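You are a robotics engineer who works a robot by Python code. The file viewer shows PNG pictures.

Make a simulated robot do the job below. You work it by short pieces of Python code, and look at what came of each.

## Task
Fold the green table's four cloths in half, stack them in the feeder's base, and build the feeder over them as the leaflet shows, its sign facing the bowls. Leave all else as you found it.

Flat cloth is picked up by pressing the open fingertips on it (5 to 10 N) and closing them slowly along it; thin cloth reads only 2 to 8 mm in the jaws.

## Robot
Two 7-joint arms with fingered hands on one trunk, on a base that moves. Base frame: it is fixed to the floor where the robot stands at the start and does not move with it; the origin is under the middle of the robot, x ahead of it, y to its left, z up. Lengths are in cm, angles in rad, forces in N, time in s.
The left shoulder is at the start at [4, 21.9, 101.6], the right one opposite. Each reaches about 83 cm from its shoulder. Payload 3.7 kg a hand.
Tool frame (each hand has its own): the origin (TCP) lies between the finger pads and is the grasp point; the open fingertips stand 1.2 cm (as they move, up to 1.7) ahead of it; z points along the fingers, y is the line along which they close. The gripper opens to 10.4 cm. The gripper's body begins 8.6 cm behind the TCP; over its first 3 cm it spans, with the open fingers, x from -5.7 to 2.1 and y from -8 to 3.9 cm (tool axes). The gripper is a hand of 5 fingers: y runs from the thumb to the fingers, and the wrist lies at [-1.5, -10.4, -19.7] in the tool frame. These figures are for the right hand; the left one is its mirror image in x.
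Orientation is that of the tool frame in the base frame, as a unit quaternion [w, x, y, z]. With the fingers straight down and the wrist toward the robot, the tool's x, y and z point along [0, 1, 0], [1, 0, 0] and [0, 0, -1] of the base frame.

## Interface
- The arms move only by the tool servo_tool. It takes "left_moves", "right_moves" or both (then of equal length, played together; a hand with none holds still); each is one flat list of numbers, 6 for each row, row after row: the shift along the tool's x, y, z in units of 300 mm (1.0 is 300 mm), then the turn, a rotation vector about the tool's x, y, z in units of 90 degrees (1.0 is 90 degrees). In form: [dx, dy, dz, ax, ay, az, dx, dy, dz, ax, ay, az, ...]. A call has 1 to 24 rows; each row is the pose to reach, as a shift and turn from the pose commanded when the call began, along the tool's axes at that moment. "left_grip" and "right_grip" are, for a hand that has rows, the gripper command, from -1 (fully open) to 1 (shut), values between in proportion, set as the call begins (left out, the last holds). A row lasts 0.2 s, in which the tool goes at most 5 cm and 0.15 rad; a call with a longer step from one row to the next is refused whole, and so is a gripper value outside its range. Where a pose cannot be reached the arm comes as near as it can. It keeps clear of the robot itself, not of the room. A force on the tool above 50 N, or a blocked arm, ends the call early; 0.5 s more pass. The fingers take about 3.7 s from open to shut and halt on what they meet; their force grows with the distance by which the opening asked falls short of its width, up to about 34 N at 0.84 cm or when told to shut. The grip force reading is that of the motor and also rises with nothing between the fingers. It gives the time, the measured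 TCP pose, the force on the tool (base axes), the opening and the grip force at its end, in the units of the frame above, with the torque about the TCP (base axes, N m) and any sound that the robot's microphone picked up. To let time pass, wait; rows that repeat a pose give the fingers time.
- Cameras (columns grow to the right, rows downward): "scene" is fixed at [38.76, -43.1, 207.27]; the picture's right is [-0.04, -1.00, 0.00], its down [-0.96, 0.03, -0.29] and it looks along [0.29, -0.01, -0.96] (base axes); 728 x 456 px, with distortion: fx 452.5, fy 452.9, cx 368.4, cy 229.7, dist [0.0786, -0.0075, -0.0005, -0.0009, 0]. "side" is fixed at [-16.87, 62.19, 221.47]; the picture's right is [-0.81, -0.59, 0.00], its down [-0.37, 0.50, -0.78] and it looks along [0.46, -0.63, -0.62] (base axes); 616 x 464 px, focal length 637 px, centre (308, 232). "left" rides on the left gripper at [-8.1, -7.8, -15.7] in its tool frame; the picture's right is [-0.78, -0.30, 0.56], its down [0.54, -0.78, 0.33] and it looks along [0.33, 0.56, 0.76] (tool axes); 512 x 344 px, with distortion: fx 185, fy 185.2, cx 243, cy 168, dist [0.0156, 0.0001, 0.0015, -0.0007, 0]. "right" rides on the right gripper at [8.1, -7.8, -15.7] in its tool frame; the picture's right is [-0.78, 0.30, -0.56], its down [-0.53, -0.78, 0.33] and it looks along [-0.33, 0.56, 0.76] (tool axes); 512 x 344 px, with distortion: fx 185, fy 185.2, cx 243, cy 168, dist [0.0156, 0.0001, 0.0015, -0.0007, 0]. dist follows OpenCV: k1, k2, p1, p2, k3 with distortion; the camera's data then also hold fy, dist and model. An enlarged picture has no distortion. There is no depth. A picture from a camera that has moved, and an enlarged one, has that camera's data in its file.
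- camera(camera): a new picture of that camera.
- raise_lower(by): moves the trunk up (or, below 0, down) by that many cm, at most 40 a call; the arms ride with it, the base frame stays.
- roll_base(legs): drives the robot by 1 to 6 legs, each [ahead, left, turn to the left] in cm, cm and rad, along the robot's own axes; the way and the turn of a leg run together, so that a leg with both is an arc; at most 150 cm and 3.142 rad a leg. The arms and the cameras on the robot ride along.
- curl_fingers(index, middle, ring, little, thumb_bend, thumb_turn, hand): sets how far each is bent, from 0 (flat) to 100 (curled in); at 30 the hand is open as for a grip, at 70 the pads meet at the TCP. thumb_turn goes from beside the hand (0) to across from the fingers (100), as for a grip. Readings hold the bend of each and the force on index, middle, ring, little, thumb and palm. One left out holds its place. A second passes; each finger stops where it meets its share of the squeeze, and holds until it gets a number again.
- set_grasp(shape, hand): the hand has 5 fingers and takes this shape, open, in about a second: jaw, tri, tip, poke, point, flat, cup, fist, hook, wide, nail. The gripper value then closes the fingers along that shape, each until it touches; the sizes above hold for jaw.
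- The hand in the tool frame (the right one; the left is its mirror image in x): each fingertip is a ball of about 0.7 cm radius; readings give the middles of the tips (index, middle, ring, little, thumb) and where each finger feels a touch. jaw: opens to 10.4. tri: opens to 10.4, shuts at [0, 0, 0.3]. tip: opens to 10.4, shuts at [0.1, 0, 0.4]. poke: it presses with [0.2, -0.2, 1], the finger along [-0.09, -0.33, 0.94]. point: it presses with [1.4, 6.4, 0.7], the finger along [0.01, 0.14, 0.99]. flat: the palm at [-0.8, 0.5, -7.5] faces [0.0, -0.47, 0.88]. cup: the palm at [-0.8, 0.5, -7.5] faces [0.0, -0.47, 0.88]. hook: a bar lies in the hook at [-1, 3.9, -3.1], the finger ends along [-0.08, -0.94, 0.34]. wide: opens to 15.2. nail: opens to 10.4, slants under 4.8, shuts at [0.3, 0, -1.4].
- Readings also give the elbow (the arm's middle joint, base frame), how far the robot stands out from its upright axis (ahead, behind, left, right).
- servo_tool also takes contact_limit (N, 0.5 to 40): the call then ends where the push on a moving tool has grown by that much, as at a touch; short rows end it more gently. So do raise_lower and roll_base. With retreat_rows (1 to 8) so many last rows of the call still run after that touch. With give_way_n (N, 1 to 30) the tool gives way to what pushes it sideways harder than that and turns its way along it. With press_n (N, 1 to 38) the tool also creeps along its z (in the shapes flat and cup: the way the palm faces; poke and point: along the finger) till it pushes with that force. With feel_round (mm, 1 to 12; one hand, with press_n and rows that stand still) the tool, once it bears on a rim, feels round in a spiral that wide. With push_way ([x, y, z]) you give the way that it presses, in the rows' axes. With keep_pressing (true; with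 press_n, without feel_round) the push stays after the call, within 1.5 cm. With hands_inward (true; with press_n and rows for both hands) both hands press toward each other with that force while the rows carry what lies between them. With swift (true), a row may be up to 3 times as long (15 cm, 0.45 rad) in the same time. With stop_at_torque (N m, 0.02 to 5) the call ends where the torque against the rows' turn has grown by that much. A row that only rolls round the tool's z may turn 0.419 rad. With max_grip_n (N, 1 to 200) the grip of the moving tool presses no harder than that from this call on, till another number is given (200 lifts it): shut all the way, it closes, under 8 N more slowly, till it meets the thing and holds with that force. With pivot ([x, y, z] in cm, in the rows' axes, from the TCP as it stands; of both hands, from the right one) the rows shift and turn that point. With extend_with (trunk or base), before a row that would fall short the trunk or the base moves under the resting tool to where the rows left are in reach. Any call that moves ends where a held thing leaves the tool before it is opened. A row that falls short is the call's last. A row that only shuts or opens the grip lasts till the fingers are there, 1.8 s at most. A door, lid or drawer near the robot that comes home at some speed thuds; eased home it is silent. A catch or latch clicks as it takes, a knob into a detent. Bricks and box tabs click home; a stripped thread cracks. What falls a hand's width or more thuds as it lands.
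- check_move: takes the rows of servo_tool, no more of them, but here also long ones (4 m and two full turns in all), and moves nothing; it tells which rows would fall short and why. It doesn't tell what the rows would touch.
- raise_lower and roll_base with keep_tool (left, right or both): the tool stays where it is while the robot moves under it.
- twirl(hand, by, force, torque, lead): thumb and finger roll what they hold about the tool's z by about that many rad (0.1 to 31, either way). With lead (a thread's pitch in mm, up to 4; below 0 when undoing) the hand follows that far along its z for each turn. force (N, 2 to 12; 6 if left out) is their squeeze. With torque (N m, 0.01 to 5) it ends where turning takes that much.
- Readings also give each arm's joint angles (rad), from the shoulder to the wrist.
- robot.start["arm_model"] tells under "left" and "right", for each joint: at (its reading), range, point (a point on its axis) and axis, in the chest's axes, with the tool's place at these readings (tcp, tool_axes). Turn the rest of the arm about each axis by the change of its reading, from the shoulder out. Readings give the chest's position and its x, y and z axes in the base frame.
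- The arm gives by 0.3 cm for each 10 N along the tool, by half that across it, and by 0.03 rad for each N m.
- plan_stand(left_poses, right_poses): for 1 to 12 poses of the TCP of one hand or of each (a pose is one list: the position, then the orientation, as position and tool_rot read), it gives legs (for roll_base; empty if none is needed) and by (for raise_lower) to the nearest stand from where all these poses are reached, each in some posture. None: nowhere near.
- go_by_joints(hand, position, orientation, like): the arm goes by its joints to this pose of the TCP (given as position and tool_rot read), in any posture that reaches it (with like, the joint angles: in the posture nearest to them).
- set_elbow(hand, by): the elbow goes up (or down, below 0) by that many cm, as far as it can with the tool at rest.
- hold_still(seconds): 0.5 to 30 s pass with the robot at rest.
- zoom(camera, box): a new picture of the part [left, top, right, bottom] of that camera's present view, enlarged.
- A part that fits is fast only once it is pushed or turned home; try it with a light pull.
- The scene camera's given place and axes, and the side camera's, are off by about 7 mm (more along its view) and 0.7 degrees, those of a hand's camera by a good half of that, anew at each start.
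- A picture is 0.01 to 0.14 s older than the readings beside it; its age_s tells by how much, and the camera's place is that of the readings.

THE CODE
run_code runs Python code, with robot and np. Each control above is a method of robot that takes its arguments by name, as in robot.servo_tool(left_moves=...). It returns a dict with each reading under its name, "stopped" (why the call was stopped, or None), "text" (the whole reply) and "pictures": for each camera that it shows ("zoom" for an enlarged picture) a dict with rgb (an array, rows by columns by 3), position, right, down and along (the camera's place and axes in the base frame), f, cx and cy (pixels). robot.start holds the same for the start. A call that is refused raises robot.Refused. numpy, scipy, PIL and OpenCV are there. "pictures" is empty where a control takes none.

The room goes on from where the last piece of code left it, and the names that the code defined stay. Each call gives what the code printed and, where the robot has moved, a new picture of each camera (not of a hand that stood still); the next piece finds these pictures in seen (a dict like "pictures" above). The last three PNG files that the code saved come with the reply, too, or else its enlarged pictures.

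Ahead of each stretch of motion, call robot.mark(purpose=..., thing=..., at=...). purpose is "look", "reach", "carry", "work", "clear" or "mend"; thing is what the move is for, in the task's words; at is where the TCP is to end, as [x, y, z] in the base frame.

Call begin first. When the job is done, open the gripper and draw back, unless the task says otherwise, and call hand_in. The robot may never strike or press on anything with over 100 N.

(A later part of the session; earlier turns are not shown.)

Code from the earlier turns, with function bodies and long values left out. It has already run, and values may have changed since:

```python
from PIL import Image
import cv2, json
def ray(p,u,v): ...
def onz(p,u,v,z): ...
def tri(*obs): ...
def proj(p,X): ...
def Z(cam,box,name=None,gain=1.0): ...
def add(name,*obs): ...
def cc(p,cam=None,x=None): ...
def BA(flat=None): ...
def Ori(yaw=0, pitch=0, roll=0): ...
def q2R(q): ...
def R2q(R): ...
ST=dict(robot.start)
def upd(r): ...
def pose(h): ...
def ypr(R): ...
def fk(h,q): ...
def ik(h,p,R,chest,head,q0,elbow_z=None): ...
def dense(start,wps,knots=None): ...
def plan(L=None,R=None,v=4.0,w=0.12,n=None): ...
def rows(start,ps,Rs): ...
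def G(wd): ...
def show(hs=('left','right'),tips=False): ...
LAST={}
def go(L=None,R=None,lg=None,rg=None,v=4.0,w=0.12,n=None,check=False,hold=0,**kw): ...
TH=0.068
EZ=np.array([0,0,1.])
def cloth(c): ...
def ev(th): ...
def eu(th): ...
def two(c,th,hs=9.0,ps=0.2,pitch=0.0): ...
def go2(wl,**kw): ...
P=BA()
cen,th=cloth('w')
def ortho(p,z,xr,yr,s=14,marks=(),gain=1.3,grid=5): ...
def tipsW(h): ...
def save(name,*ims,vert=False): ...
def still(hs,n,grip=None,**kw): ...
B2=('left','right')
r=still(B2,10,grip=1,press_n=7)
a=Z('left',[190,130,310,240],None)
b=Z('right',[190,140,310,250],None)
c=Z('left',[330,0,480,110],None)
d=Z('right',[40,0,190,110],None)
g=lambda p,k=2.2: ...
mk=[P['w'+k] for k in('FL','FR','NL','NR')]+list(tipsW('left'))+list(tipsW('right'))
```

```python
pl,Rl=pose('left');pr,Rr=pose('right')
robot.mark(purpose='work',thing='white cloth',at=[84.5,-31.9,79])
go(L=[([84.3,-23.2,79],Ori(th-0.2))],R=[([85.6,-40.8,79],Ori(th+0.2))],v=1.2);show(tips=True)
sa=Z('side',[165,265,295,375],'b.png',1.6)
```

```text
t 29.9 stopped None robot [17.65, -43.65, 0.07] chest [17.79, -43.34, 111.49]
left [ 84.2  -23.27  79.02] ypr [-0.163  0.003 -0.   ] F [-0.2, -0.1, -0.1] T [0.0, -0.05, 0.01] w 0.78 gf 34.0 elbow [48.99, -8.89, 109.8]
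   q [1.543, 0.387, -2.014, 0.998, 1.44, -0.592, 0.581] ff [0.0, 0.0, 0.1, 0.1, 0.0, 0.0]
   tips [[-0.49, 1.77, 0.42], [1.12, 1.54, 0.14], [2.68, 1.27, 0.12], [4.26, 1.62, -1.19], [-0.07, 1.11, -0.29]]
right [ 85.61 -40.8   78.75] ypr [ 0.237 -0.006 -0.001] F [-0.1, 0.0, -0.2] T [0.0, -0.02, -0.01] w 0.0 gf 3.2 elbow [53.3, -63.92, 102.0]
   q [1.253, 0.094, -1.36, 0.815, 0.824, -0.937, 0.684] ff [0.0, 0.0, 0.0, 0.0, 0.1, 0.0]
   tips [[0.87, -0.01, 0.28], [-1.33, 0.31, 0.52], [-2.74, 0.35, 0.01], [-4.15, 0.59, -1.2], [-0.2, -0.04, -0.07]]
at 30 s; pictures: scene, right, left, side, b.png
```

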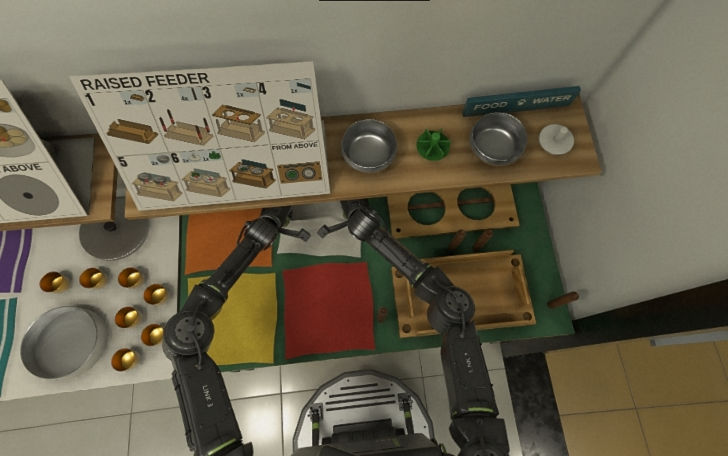

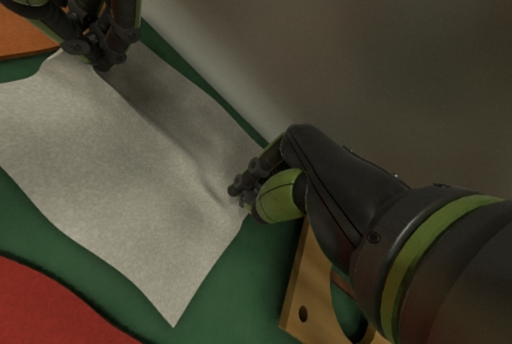

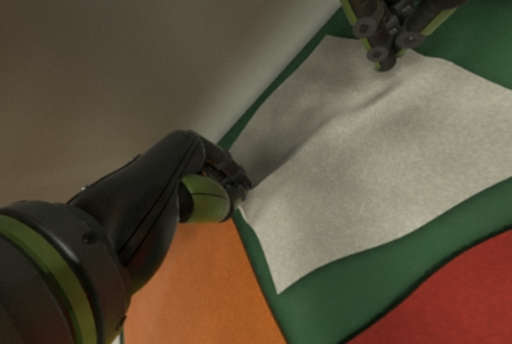

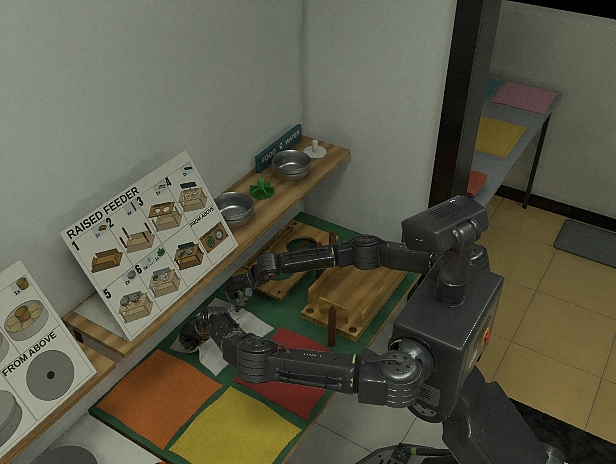

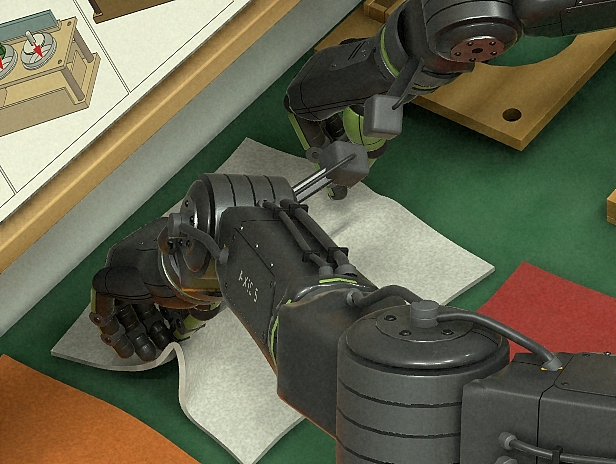

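```python
mk=list(tipsW('left'))+list(tipsW('right'))
SA=cc(sa,'side')
save('c.png',*([ortho(cc(seen[h],h),74.35,(68,104),(-50,-14),s=11,marks=mk,gain=1.6) for h in('left','right')]+[ortho(SA,74.35,(68,104),(-50,-14),s=11,marks=mk,gain=1.6)]))
print('side FR',onz(SA,246,138,74.35),'NR',onz(SA,494,266,74.35),'FL',onz(SA,51,353,74.35))
print('left FR',onz(cc(seen['left'],'left'),325,35,74.35),'NL',onz(cc(seen['left'],'left'),278,293,74.35))
print('right NR',onz(cc(seen['right'],'right'),173,327,74.35))
```

```text
side FR [ 98.611 -43.047  74.35 ] NR [ 74.287 -43.726  74.35 ] FL [ 94.878 -18.337  74.35 ]
left FR [ 99.446 -43.864  74.35 ] NL [ 76.689 -19.274  74.35 ]
right NR [ 74.136 -43.497  74.35 ]
at 30 s; pictures: c.png
```

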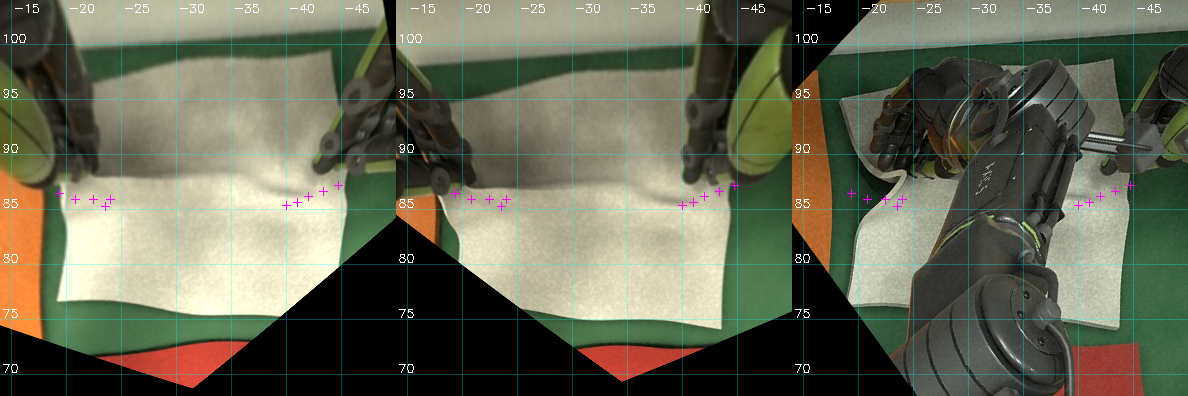

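```python
robot.mark(purpose='mend',thing='white cloth',at=[86.1,-40.3,75.3])
tg=[([86.1,-40.3,78.0],Ori(th+0.24)),([86.1,-40.3,76.0],Ori(th+0.24))]
r=go(R=tg,check=True)
if 'every row' in r['text']:
    go(R=tg,rg=G(6.5),v=1.0,n=12);show(('right',),True)
    r=still(('right',),6,press_n=7);show(('right',),True)
    r=still(('right',),4,grip=G(4.5),press_n=7);show(('right',),True)
    r=still(('right',),4,grip=G(2.5),press_n=7);show(('right',),True)
    c=Z('left',[320,0,490,120],'a.png',1.8)
    sa=Z('side',[165,265,295,375],'b.png',1.6)
```

```text
1 rows; every row is in reach
right fingertips at the last pose, as now bent (base frame): [[85.8, -39.4, 75.7], [86.7, -41.4, 75.5], [87.2, -42.9, 76.0], [87.8, -44.1, 77.2], [86.1, -40.5, 76.1]]
t 32.6 stopped None robot [17.65, -43.65, 0.07] chest [17.8, -43.33, 111.49]
right [ 86.05 -40.3   75.96] ypr [0.277 0.008 0.001] F [-0.1, -0.1, 0.1] T [0.01, -0.01, 0.0] w 6.83 gf 0.1 elbow [52.8, -61.61, 101.09]
   q [1.222, 0.021, -1.344, 0.648, 0.866, -0.848, 0.555] ff [0.0, 0.0, 0.0, 0.0, 0.1, 0.1]
   tips [[0.65, 3.97, 0.33], [-1.13, 3.97, 0.41], [-2.82, 3.99, -0.03], [-4.17, 4.23, -1.2], [-0.04, -4.13, 0.24]]
t 34.4 stopped None robot [17.65, -43.65, 0.07] chest [17.74, -43.34, 111.48]
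right [ 86.19 -40.24  75.19] ypr [0.277 0.004 0.002] F [1.5, 0.1, 6.3] T [-0.02, -0.03, 0.01] w 4.66 gf 2.2 elbow [52.6, -60.9, 100.81]
   q [1.211, 0.0, -1.339, 0.602, 0.864, -0.819, 0.536] ff [0.0, 0.0, 0.0, 0.1, 0.0, 0.0]
   tips [[0.44, 2.93, 0.46], [-1.07, 3.28, 0.28], [-2.85, 2.64, 0.0], [-4.19, 2.82, -1.19], [0.09, -2.8, 0.29]]
t 35.5 stopped None robot [17.65, -43.65, 0.07] chest [17.72, -43.33, 111.48]
right [ 86.23 -40.22  75.22] ypr [ 0.279 -0.     0.003] F [1.5, 0.8, 7.5] T [-0.02, -0.07, 0.03] w 4.19 gf 0.2 elbow [52.6, -60.9, 100.81]
   q [1.211, 0.0, -1.339, 0.602, 0.862, -0.815, 0.536] ff [0.0, 0.0, 0.0, 0.0, 0.1, 0.0]
   tips [[0.58, 2.82, 0.47], [-1.13, 3.11, 0.47], [-2.76, 2.22, -0.01], [-4.21, 2.5, -1.22], [0.03, -2.71, 0.29]]
t 37.0 stopped None robot [17.65, -43.65, 0.07] chest [17.71, -43.33, 111.48]
right [ 86.26 -40.22  75.05] ypr [ 0.279 -0.     0.003] F [2.0, 0.7, 7.7] T [0.02, -0.08, 0.0] w 1.82 gf 2.3 elbow [52.61, -60.83, 100.8]
   q [1.21, -0.003, -1.337, 0.593, 0.864, -0.808, 0.531] ff [0.1, 0.0, 0.0, 0.0, 0.1, 0.1]
   tips [[0.46, 1.48, 0.28], [-1.15, 1.42, 0.23], [-2.85, 1.13, 0.01], [-4.32, 1.33, -1.2], [0.11, -1.05, 0.14]]
at 37 s; pictures: scene, right, side, a.png, b.png
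```

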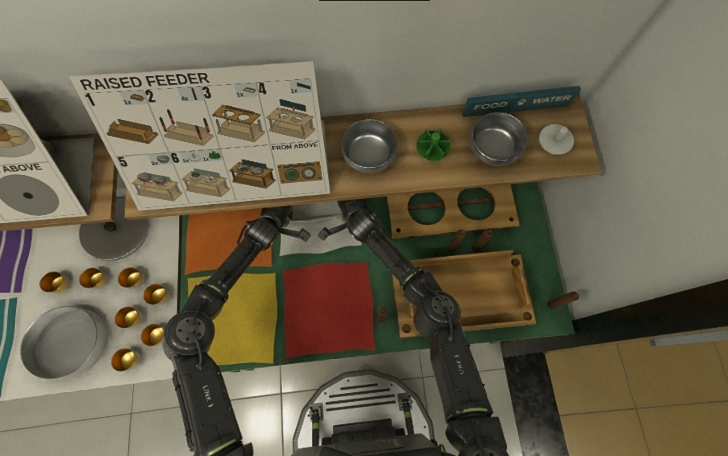

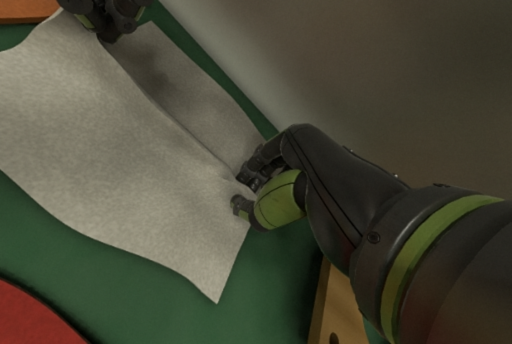

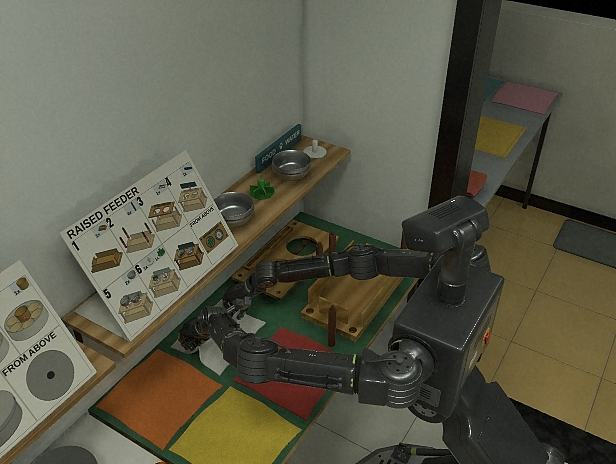

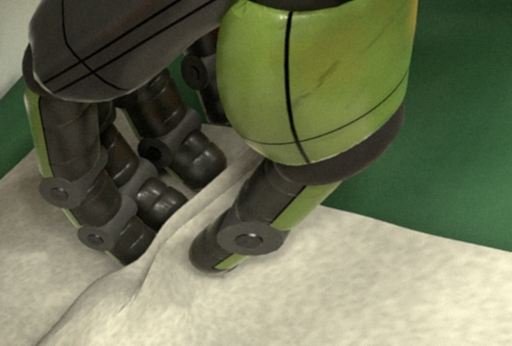

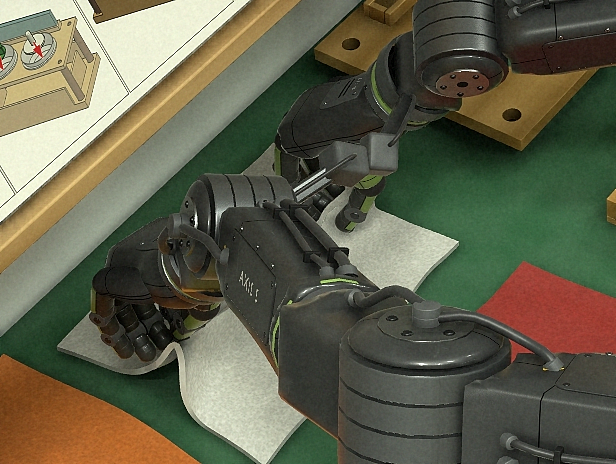

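```python
r=still(('right',),4,grip=1,press_n=5,max_grip_n=20);show(('right',),True)
c=Z('left',[320,0,490,120],'a.png',1.8)
```

```text
t 38.6 stopped None robot [17.65, -43.65, 0.07] chest [17.75, -43.33, 111.48]
right [ 86.25 -40.22  75.07] ypr [ 0.279 -0.     0.003] F [2.4, -0.1, 5.8] T [0.03, -0.13, 0.02] w 1.15 gf 20.3 elbow [52.61, -60.92, 100.79]
   q [1.21, -0.002, -1.337, 0.597, 0.862, -0.813, 0.532] ff [0.1, 0.0, 0.1, 0.0, 0.0, 0.0]
   tips [[0.58, 1.26, 0.3], [-1.19, 1.17, 0.38], [-2.78, 0.82, 0.03], [-4.33, 0.89, -1.27], [0.15, -0.62, 0.13]]
at 39 s; pictures: scene, right, side, a.png
```

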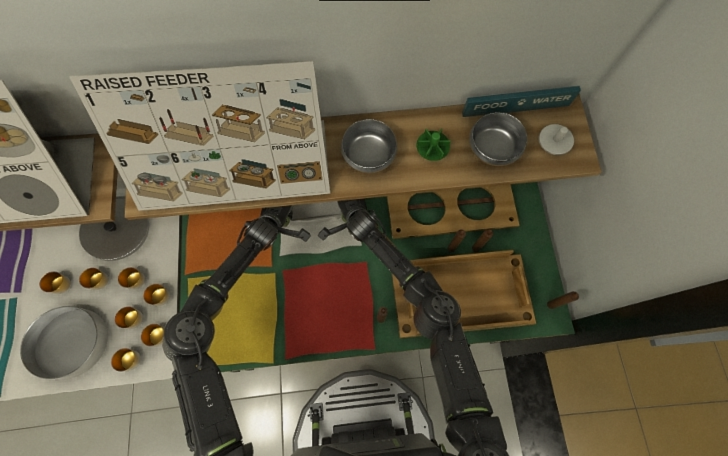

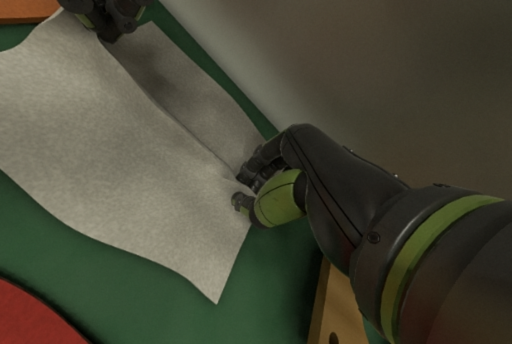

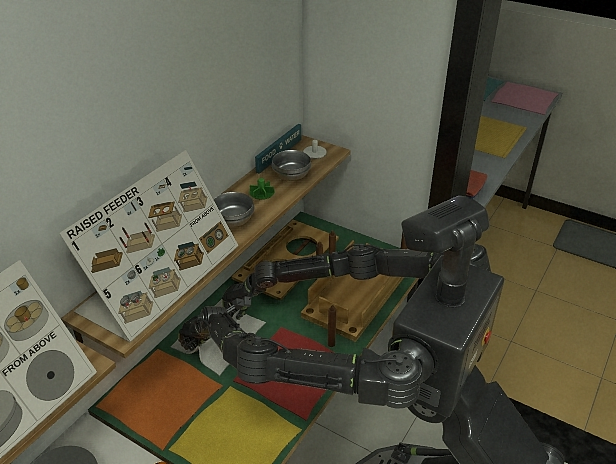

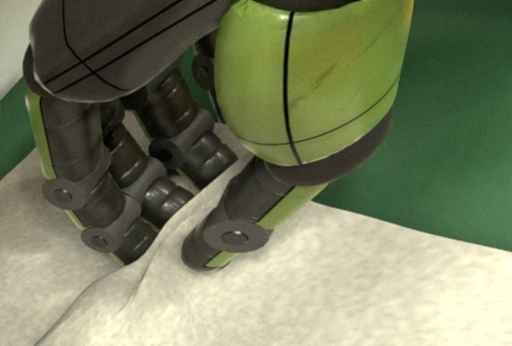

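```python
def two2(c,th,hs,psl,psr,offl=0.0,offr=0.0,pitch=0.0):
    c=np.array(c,float);Rl=Ori(th-psl,pitch);Rr=Ori(th+psr,pitch)
    return (c+hs*ev(th)-Rl.apply([0,offl,0]),Rl),(c-hs*ev(th)-Rr.apply([0,offr,0]),Rr)
K=dict(hs=8.4,psl=0.24,psr=0.26,offl=1.4,offr=0.3)
robot.mark(purpose='work',thing='white cloth',at=[68,-33,92])
wl=[two2([83.5,-31.9,79.8],th,**K),two2([76,-32.3,85],th,**K),two2([68,-33,92],TH,**K)]
r=go2(wl,check=True)
if 'every row' in r['text']:
    go2(wl,v=2.5);show(tips=True)
    sa=Z('side',[220,250,370,390],'b.png',1.6)
```

```text
9 rows; every row is in reach
left fingertips at the last pose, as now bent (base frame): [[67.6, -25.2, 91.5], [67.7, -23.6, 91.7], [67.7, -22.0, 91.8], [68.3, -20.6, 93.1], [67.1, -24.7, 92.2]]
right fingertips at the last pose, as now bent (base frame): [[69.2, -40.5, 91.5], [69.7, -42.2, 91.5], [69.8, -43.8, 91.7], [70.4, -45.2, 93.0], [67.5, -41.6, 91.7]]
t 42.0 stopped None robot [17.65, -43.65, 0.07] chest [17.68, -43.33, 111.39]
left [ 65.98 -24.39  91.96] ypr [-0.169 -0.    -0.003] F [-0.3, 0.1, 0.1] T [-0.01, -0.04, 0.0] w 0.78 gf 34.1 elbow [39.7, 2.1, 119.61]
   q [1.972, 0.819, -2.056, 2.021, 1.131, -0.935, 1.15] ff [0.1, 0.0, 0.0, 0.0, 0.1, 0.0]
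   tips [[-0.49, 1.77, 0.42], [1.12, 1.54, 0.14], [2.68, 1.27, 0.12], [4.26, 1.62, -1.19], [-0.07, 1.11, -0.29]]
right [ 68.18 -41.48  91.86] ypr [0.324 0.003 0.   ] F [-0.1, 0.1, -0.2] T [-0.02, -0.03, -0.02] w 0.32 gf 20.4 elbow [52.71, -74.21, 105.0]
   q [1.332, 0.424, -1.272, 1.838, 0.838, -1.506, 1.056] ff [0.1, 0.0, 0.0, 0.1, 0.0, 0.1]
   tips [[0.44, 1.21, 0.48], [-1.17, 0.99, 0.43], [-2.87, 0.31, 0.09], [-4.3, 0.46, -1.18], [0.13, -0.78, 0.11]]
at 42 s; pictures: scene, right, left, side, b.png
```

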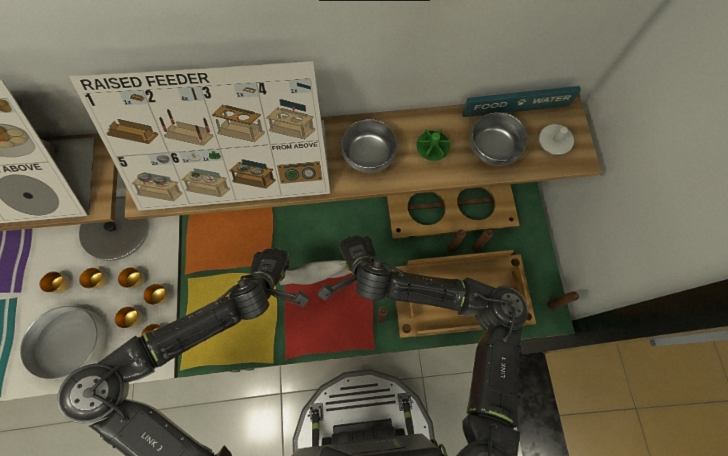

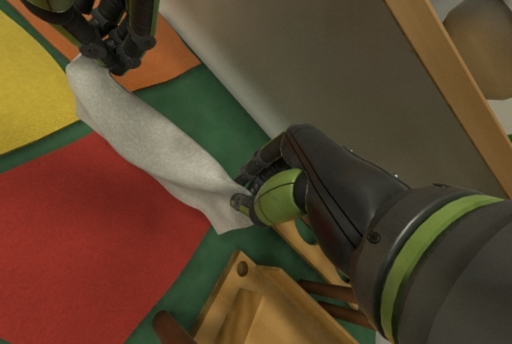

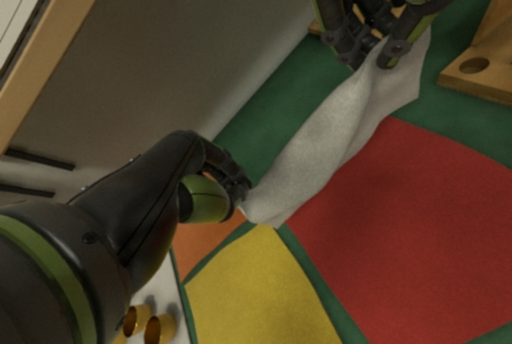

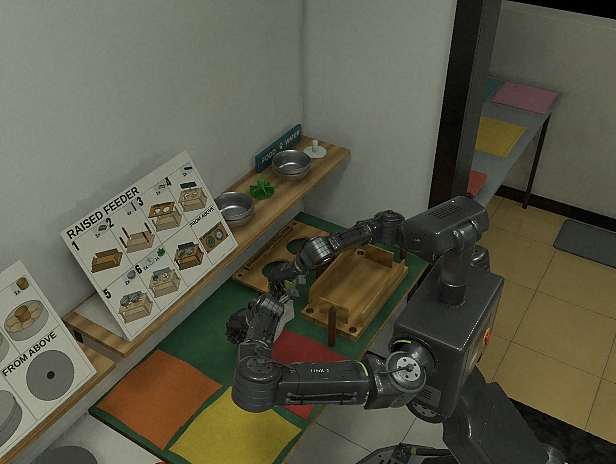

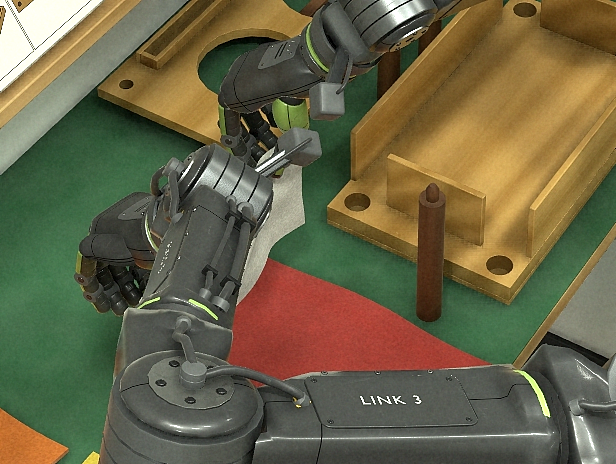

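```python
a=Z('left',[220,0,460,240],'a.png',1.6);b=Z('right',[40,20,280,260],'b.png',1.6)
c=Z('scene',[240,225,400,325],'c.png',1.6)
A_=cc(a,'left');B_=cc(b,'right');SA=cc(sa,'side')
print(tri((cc(seen['right'],'right'),219,234),(cc(seen['left'],'left'),419,97),(SA,304,223)))
print(tri((cc(seen['right'],'right'),78,118),(cc(seen['left'],'left'),277,228)))
print(tri((cc(seen['right'],'right'),67,67),(cc(seen['left'],'left'),240,207)))
```

```text
(array([ 67.297, -45.254,  82.353]), [0.13, 0.38, 0.26])
(array([ 65.351, -21.876,  80.864]), [0.29, 0.29])
(array([ 64.347, -24.495,  93.494]), [0.95, 0.95])
at 44 s; pictures: a.png, b.png, c.png
```

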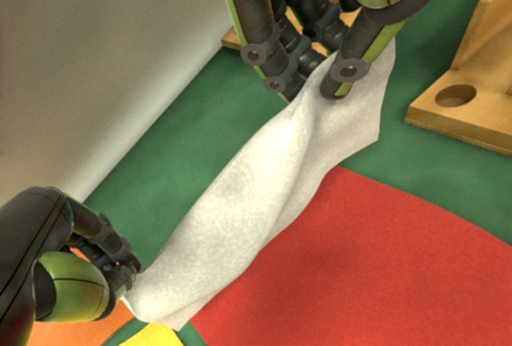

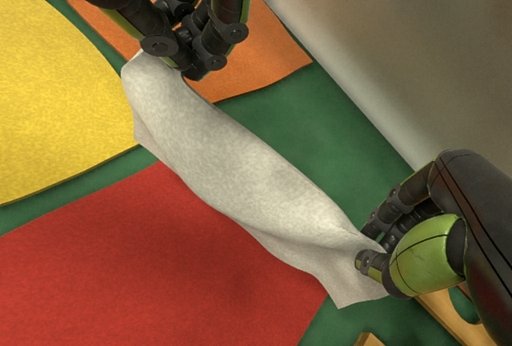

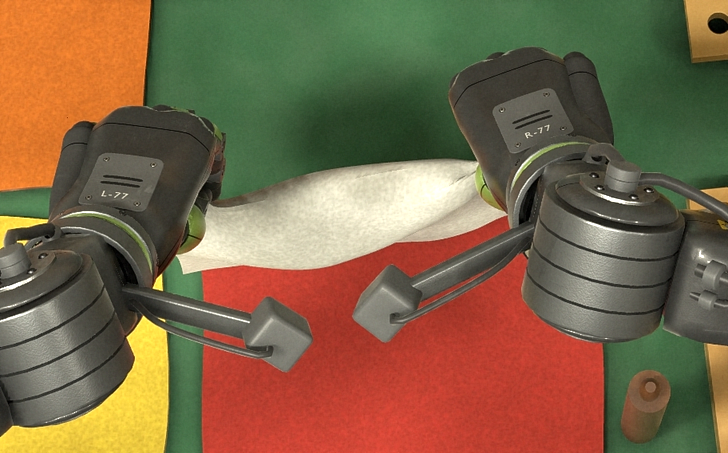

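```python
a=Z('left',[305,0,445,94],'a.png',2.0);b=Z('right',[215,120,325,230],'b.png',2.2)
```

```text
at 44 s; pictures: a.png, b.png
```

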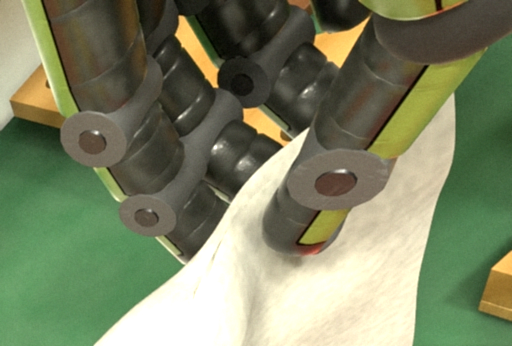

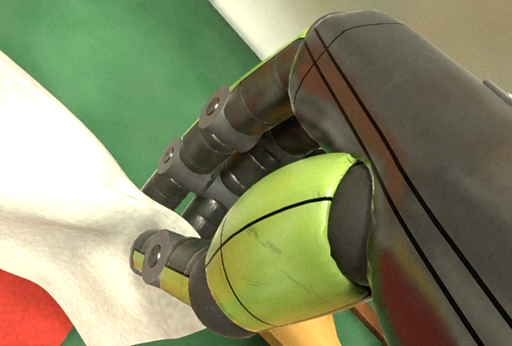

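```python
A_=cc(a,'left');B_=cc(b,'right');p,R=pose('right')
for n,u,v in (('PIP',(92,141),(212,106)),('DIP',(146,217),(167,157)),('thIP',(336,183),(155,256))):
    X,e=tri((A_,*u),(B_,*v));print(n,R.inv().apply(X-p),e)
BC=(P['hNL']+P['hFR'])/2;BC[2]=76.45
vv=P['hFL']-P['hFR'];TB=np.arctan2(-vv[0],vv[1]);print(BC,TB)
def bp(u,v,h): return BC+u*eu(TB)+v*ev(TB)+h*EZ
K=dict(hs=8.85,psl=0.22,psr=0.24,offl=1.4,offr=0.3)
carry=[two2([66,-40,98],TB,**K),two2([61,-58,99.5],TB,**K),two2(bp(-6.5,0,20),TB,**K),two2(bp(-7,0,13.5),TB,**K)]
lay=[two2(bp(u,0,h),TB,**K) for u,h in((-5.5,10.9),(-2.5,9.2),(1,6.5),(3.3,3.8),(4.0,2.6))]
go2(carry+lay,check=True)
```

```text
PIP [ 2.336  2.254 -4.491] [0.22, 0.22]
DIP [ 2.085  1.548 -2.213] [0.24, 0.24]
thIP [ 1.754 -1.953 -2.988] [0.18, 0.18]
[ 61.839 -72.206  76.45 ] 0.0697728873553077
24 rows; every row is in reach
left fingertips at the last pose, as now bent (base frame): [[65.4, -63.6, 78.4], [65.4, -62.0, 78.6], [65.4, -60.4, 78.7], [66.0, -59.0, 80.0], [64.8, -63.1, 79.1]]
right fingertips at the last pose, as now bent (base frame): [[67.2, -80.0, 78.6], [67.5, -81.7, 78.7], [67.4, -83.4, 79.1], [68.1, -84.8, 80.4], [65.5, -81.0, 79.0]]
at 44 s; pictures: scene, side
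```

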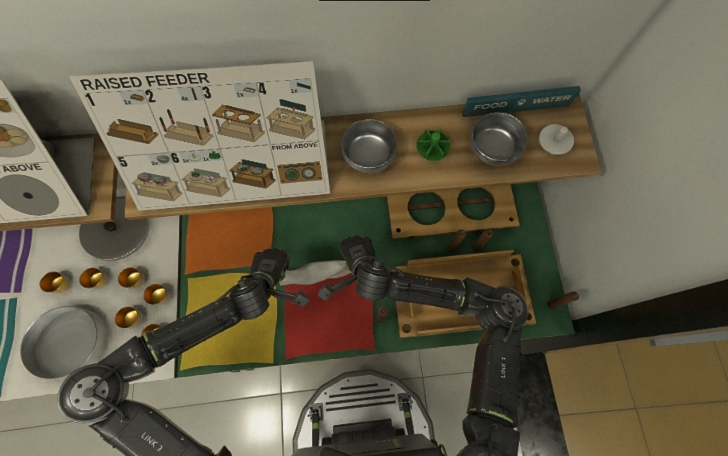

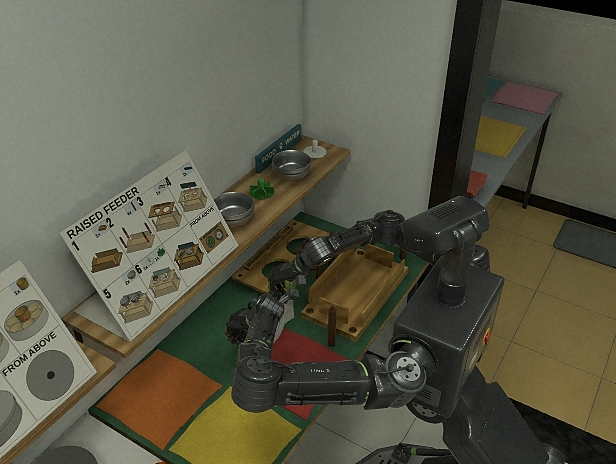

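```python
def L3(x): return [round(float(v),1) for v in x]
robot.mark(purpose='carry',thing='white cloth',at=L3(bp(4,0,2.6)))
go2(carry,v=3.5);show()
sa=Z('side',[280,220,430,350],'b.png',1.6)
c=Z('scene',[380,230,560,345],'c.png',1.5)
```

```text
t 49.4 stopped None robot [17.65, -43.65, 0.07] chest [17.5, -43.8, 111.48]
left [ 52.82 -63.63  89.69] ypr [-0.153  0.002  0.004] F [-0.3, -1.3, 0.3] T [0.0, -0.05, 0.02] w 0.78 gf 34.2 elbow [49.78, -31.9, 112.21]
   q [1.6, -0.351, -1.651, 1.609, 0.958, -1.593, 1.754] ff [0.1, 0.1, 0.0, 0.1, 0.0, 0.1]
right [ 55.35 -81.64  90.07] ypr [ 0.314  0.005 -0.004] F [-0.2, 1.1, -0.4] T [0.0, -0.03, -0.01] w 0.3 gf 20.4 elbow [18.9, -96.4, 115.1]
   q [1.14, 1.861, -1.283, 2.213, 1.475, -0.766, 0.182] ff [0.0, 0.0, 0.1, 0.0, 0.0, 0.0]
at 50 s; pictures: scene, right, left, side, b.png, c.png
```

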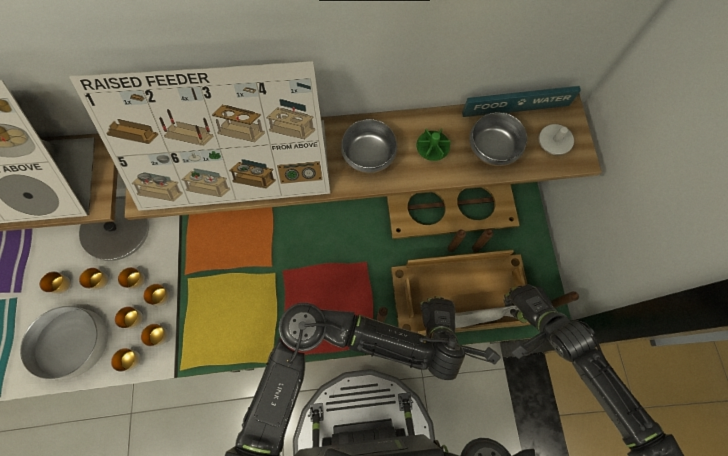

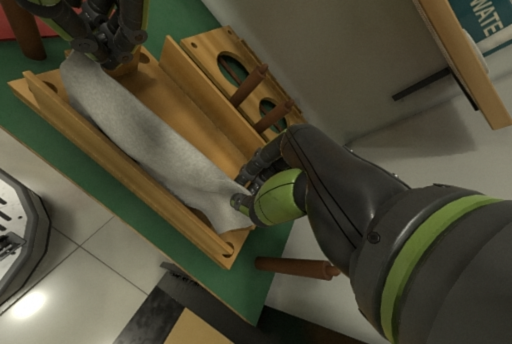

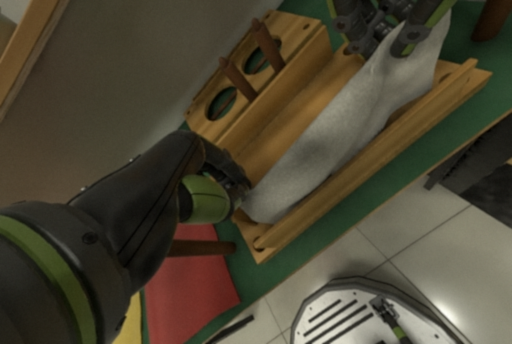

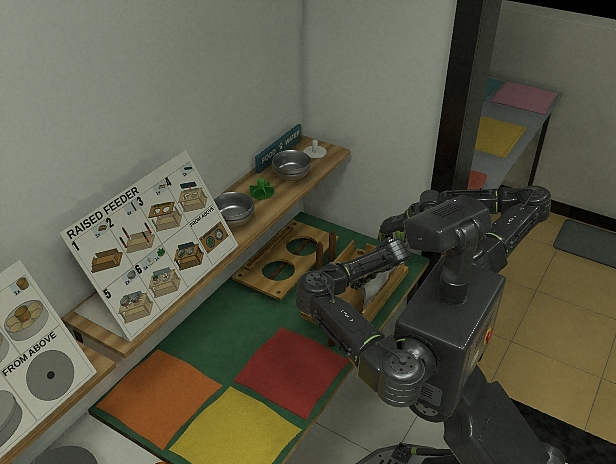

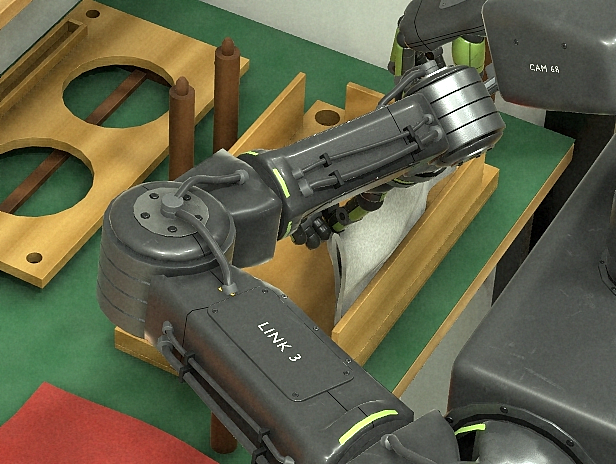

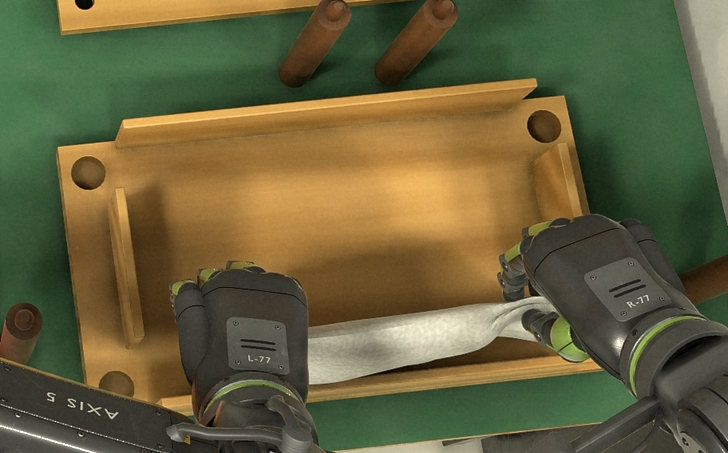

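```python
K['hs']=8.7
lay=[two2(bp(u,0,h),TB,**K) for u,h in((-6,10.9),(-2.8,9.2),(0.8,6.5),(3.2,3.8),(4.0,2.5))]
r=go2(lay,check=True)
if 'every row' in r['text']:
    go2(lay,v=1.6);show()
sa=Z('side',[280,220,430,350],'b.png',1.6)
c=Z('scene',[380,230,560,345],'c.png',1.5)
```

```text
6 rows; every row is in reach
left fingertips at the last pose, as now bent (base frame): [[65.4, -63.8, 78.6], [65.5, -62.2, 78.8], [65.5, -60.6, 78.9], [66.0, -59.2, 80.2], [64.9, -63.3, 79.3]]
right fingertips at the last pose, as now bent (base frame): [[67.1, -79.8, 78.5], [67.3, -81.6, 78.5], [67.3, -83.3, 78.9], [67.8, -84.6, 80.2], [65.3, -80.8, 78.8]]
t 53.8 stopped None robot [17.65, -43.65, 0.07] chest [17.58, -43.77, 111.51]
left [ 63.82 -63.1   78.94] ypr [-0.153 -0.004  0.002] F [-0.4, 0.0, 0.5] T [-0.02, -0.09, 0.01] w 0.78 gf 33.7 elbow [48.1, -31.0, 100.8]
   q [1.203, -0.314, -1.599, 1.197, 0.572, -1.37, 1.382] ff [0.0, 0.0, 0.1, 0.0, 0.0, 0.0]
right [ 66.13 -80.67  79.02] ypr [ 0.307 -0.003  0.002] F [-0.2, 0.4, 0.0] T [-0.03, -0.03, -0.03] w 0.3 gf 20.4 elbow [30.8, -95.7, 108.61]
   q [1.035, 1.433, -1.393, 1.806, 1.241, -0.607, 0.269] ff [0.0, 0.0, 0.1, 0.1, 0.1, 0.1]
at 54 s; pictures: scene, right, left, side, b.png, c.png
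```

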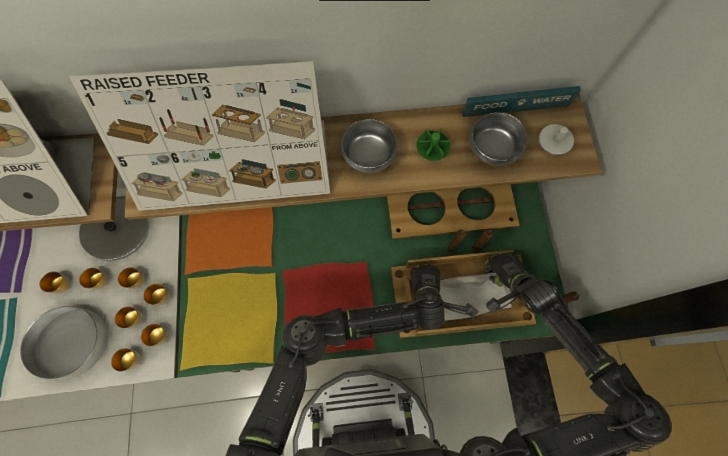

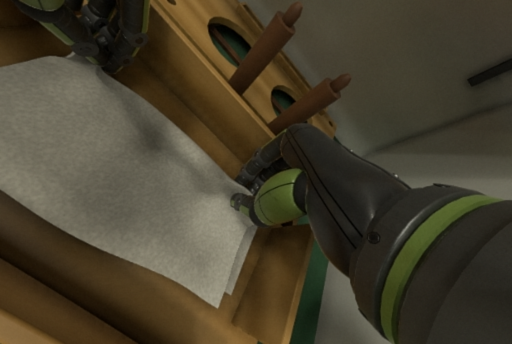

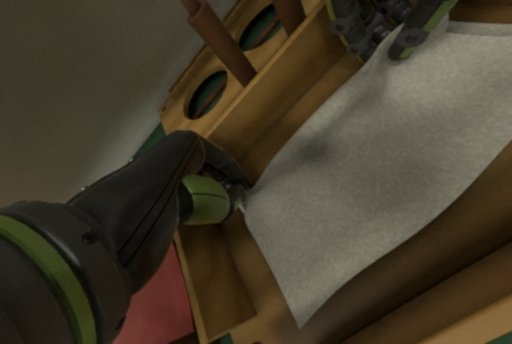

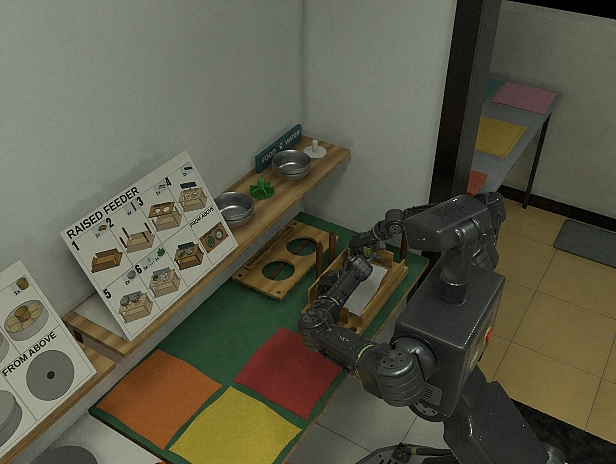

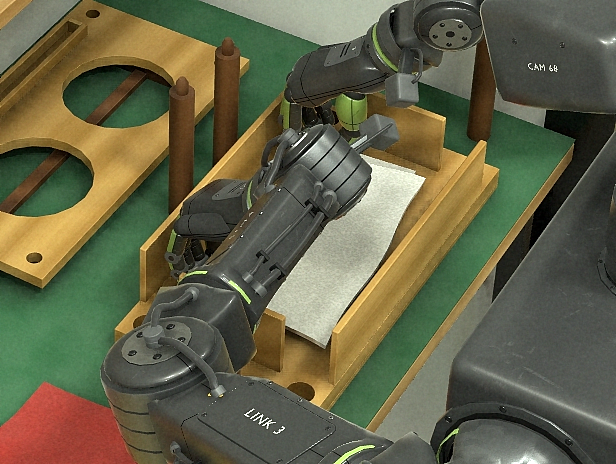

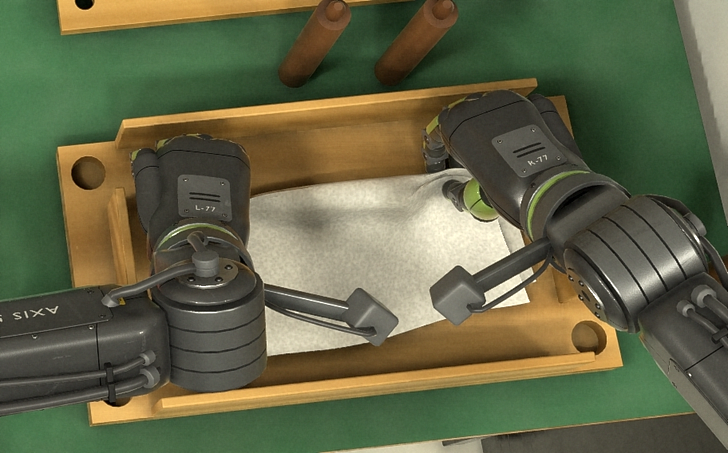

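```python
robot.mark(purpose='clear',thing='white cloth',at=L3(bp(3,0,12)))
r=still(B2,3,grip=G(2.6));show(tips=True)
up=[two2(bp(3.6,0,7),TB,**K),two2(bp(3,0,12),TB,**K)]
go2(up,v=2.5);show()
c=Z('scene',[380,230,560,345],'c.png',1.5)
```

```text
t 55.7 stopped None robot [17.65, -43.65, 0.07] chest [17.48, -43.82, 111.5]
left [ 63.76 -63.12  78.96] ypr [-0.153 -0.004  0.002] F [-0.5, 0.1, 0.2] T [-0.01, -0.06, 0.01] w 2.58 gf 0.1 elbow [48.1, -31.0, 100.8]
   q [1.201, -0.312, -1.599, 1.196, 0.572, -1.368, 1.381] ff [0.1, 0.1, 0.0, 0.1, 0.0, 0.1]
   tips [[-0.54, 2.01, 0.42], [1.1, 2.0, 0.47], [2.85, 2.08, 0.12], [4.18, 2.16, -1.16], [-0.01, -2.13, 0.22]]
right [ 65.79 -80.76  78.77] ypr [ 0.304 -0.002  0.001] F [-5.8, -0.6, -1.7] T [0.01, -0.08, 0.0] w 2.62 gf 0.1 elbow [30.7, -95.7, 108.7]
   q [1.028, 1.436, -1.398, 1.812, 1.234, -0.6, 0.276] ff [0.1, 6.0, 0.1, 0.0, 0.0, 0.0]
   tips [[0.53, 2.03, 0.39], [-1.12, 2.07, 0.23], [-2.79, 2.29, 0.01], [-4.17, 2.21, -1.17], [-0.01, -2.07, 0.28]]
t 57.5 stopped None robot [17.65, -43.65, 0.07] chest [17.58, -43.8, 111.57]
left [ 62.93 -63.07  88.41] ypr [-0.153  0.002  0.004] F [-0.6, -0.3, 0.1] T [0.05, -0.07, 0.03] w 2.58 gf 0.0 elbow [49.79, -30.59, 106.61]
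   q [1.396, -0.305, -1.506, 1.319, 0.747, -1.518, 1.381] ff [0.0, 0.0, 0.1, 0.1, 0.0, 0.0]
right [ 65.48 -80.74  88.68] ypr [ 0.314 -0.002  0.004] F [-0.1, 0.1, -0.2] T [-0.02, -0.02, -0.02] w 2.56 gf 0.0 elbow [28.67, -96.3, 110.79]
   q [1.171, 1.518, -1.255, 1.908, 1.408, -0.859, 0.19] ff [0.1, 0.0, 0.0, 0.0, 0.1, 0.0]
at 57 s; pictures: scene, right, left, side, c.png
```

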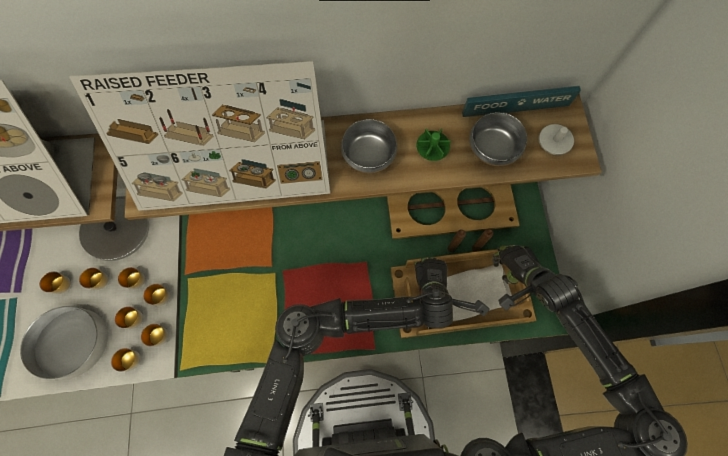

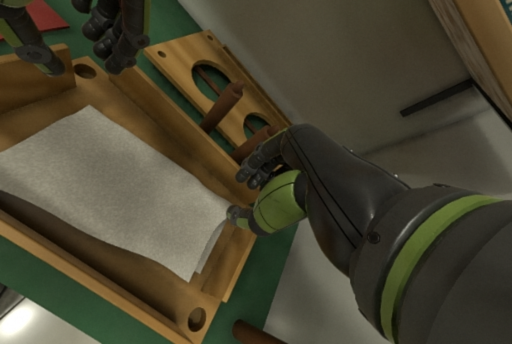

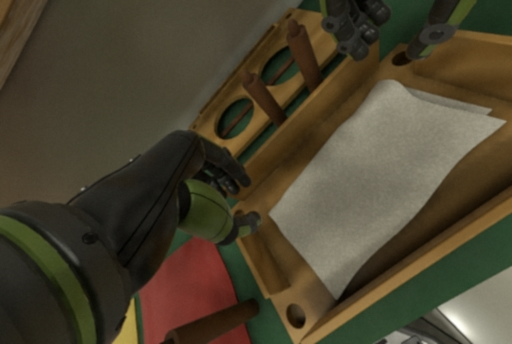

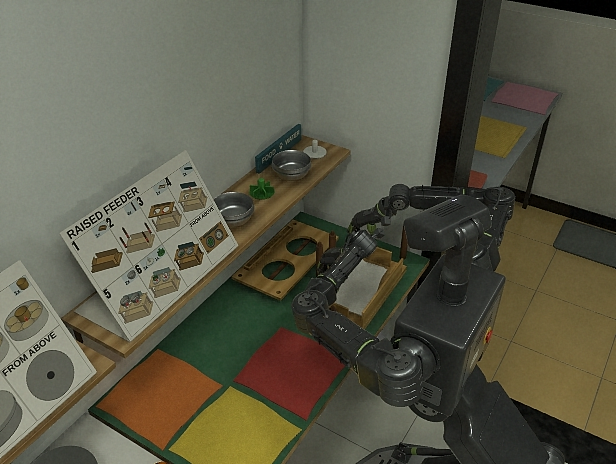

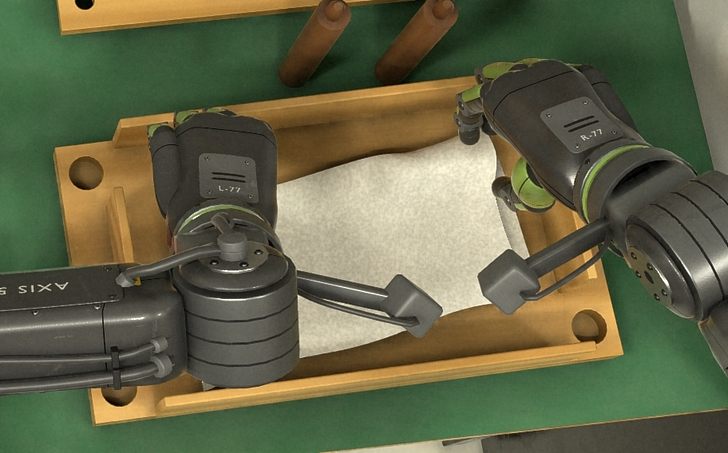

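```python
C=cc(c,'scene')
hs_=dict(hFL=onz(C,86,173,76.45),hNR=onz(C,589,327,76.45),hNL=onz(C,119,388,76.45));print(hs_)
mk=list(hs_.values())
save('c.png',*([ortho(cc(seen[h],h),77.1,(48,76),(-93,-51),s=13,marks=mk,gain=1.8) for h in('left','right')]))
```

```text
{'hFL': array([ 68.369, -54.657,  76.45 ]), 'hNR': array([ 56.014, -89.766,  76.45 ]), 'hNL': array([ 52.904, -56.11 ,  76.45 ])}
at 57 s; pictures: c.png
```

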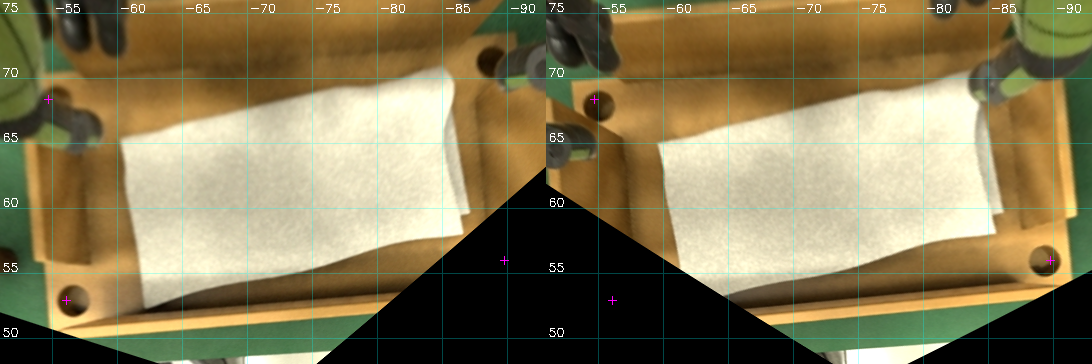

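```python
cen,th=cloth('o')
robot.mark(purpose='reach',thing='orange cloth',at=L3(cen+[0,0,1]))
wl=[two([65.5,-66,96],TB,8.9,0.22),two([66,-50,97.5],TB,8.9,0.22),two([67.5,-33,92],TB,8.9,0.22)]
go2(wl,lg=G(6),rg=G(6),v=4.5)
r=upd(robot.roll_base(legs=[[1.0,26.5,0]]));show()
wl=[two(cen+[-12,-0.9,9],th,8.9,0.22),two(cen+[-5,-0.3,4.4],th,8.9,0.22),two(cen+[0.2,0,3.0],th,8.9,0.22)]
r=go2(wl,check=True)
if 'every row' in r['text']:
    go2(wl,v=3.5);show(tips=True)
    mk=[P['o'+k] for k in('FL','FR','NL','NR')]+list(tipsW('left'))+list(tipsW('right'))
    pics={h:robot.camera(camera=h)['pictures'][h] for h in B2}
    save('a.png',*[ortho(cc(pics[h],h),74.35,(66,102),(-23,13),marks=mk,gain=1.6) for h in B2])
```

```text
t 63.6 stopped None robot [16.48, -17.26, 0.078] chest [16.66, -16.96, 111.11]
left [65.66  2.36 91.82] ypr [-0.142 -0.002 -0.007] F [-0.3, -0.1, 0.1] T [0.02, -0.04, 0.02] w 5.98 gf 0.0 elbow [38.88, 29.61, 110.2]
   q [1.52, 0.874, -1.489, 1.995, 1.033, -1.23, 0.986] ff [0.1, 0.1, 0.0, 0.0, 0.0, 0.1]
right [ 67.06 -15.34  91.76] ypr [ 0.294  0.002 -0.007] F [-0.1, 0.2, 0.0] T [-0.02, 0.0, -0.01] w 5.95 gf 0.1 elbow [52.01, -48.31, 106.9]
   q [1.41, 0.442, -1.363, 1.85, 0.876, -1.477, 1.138] ff [0.0, 0.1, 0.1, 0.1, 0.0, 0.0]
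9 rows; every row is in reach
left fingertips at the last pose, as now bent (base frame): [[87.5, 3.2, 76.9], [87.7, 4.9, 76.9], [88.1, 6.6, 77.2], [88.5, 7.9, 78.5], [80.1, 5.0, 77.0]]
right fingertips at the last pose, as now bent (base frame): [[88.4, -11.8, 76.9], [89.0, -13.4, 76.9], [89.4, -15.0, 77.3], [90.0, -16.4, 78.5], [81.5, -14.5, 77.0]]
t 66.1 stopped None robot [16.48, -17.25, 0.078] chest [16.79, -17.03, 111.1]
left [83.91  4.29 77.2 ] ypr [-0.15   0.003 -0.   ] F [-0.8, 0.2, 0.3] T [-0.02, -0.08, 0.0] w 5.98 gf 0.0 elbow [46.81, 17.8, 103.32]
   q [1.3, 0.407, -1.522, 0.916, 1.148, -0.764, 0.426] ff [0.0, 0.0, 0.0, 0.0, 0.0, 0.0]
   tips [[-0.55, 3.68, 0.39], [1.06, 3.82, 0.43], [2.82, 3.77, 0.04], [4.21, 4.02, -1.14], [0.07, -3.82, 0.35]]
right [ 85.14 -13.42  77.24] ypr [ 0.288 -0.001 -0.002] F [0.2, 0.0, 0.0] T [-0.01, 0.04, -0.01] w 5.95 gf 0.1 elbow [52.3, -35.59, 101.81]
   q [1.262, 0.035, -1.398, 0.689, 0.906, -0.86, 0.583] ff [0.0, 0.0, 0.0, 0.1, 0.1, 0.0]
   tips [[0.6, 3.58, 0.43], [-1.12, 3.75, 0.38], [-2.74, 3.73, -0.05], [-4.18, 3.87, -1.23], [-0.05, -3.79, 0.26]]
at 66 s; pictures: scene, right, left, side, a.png
```

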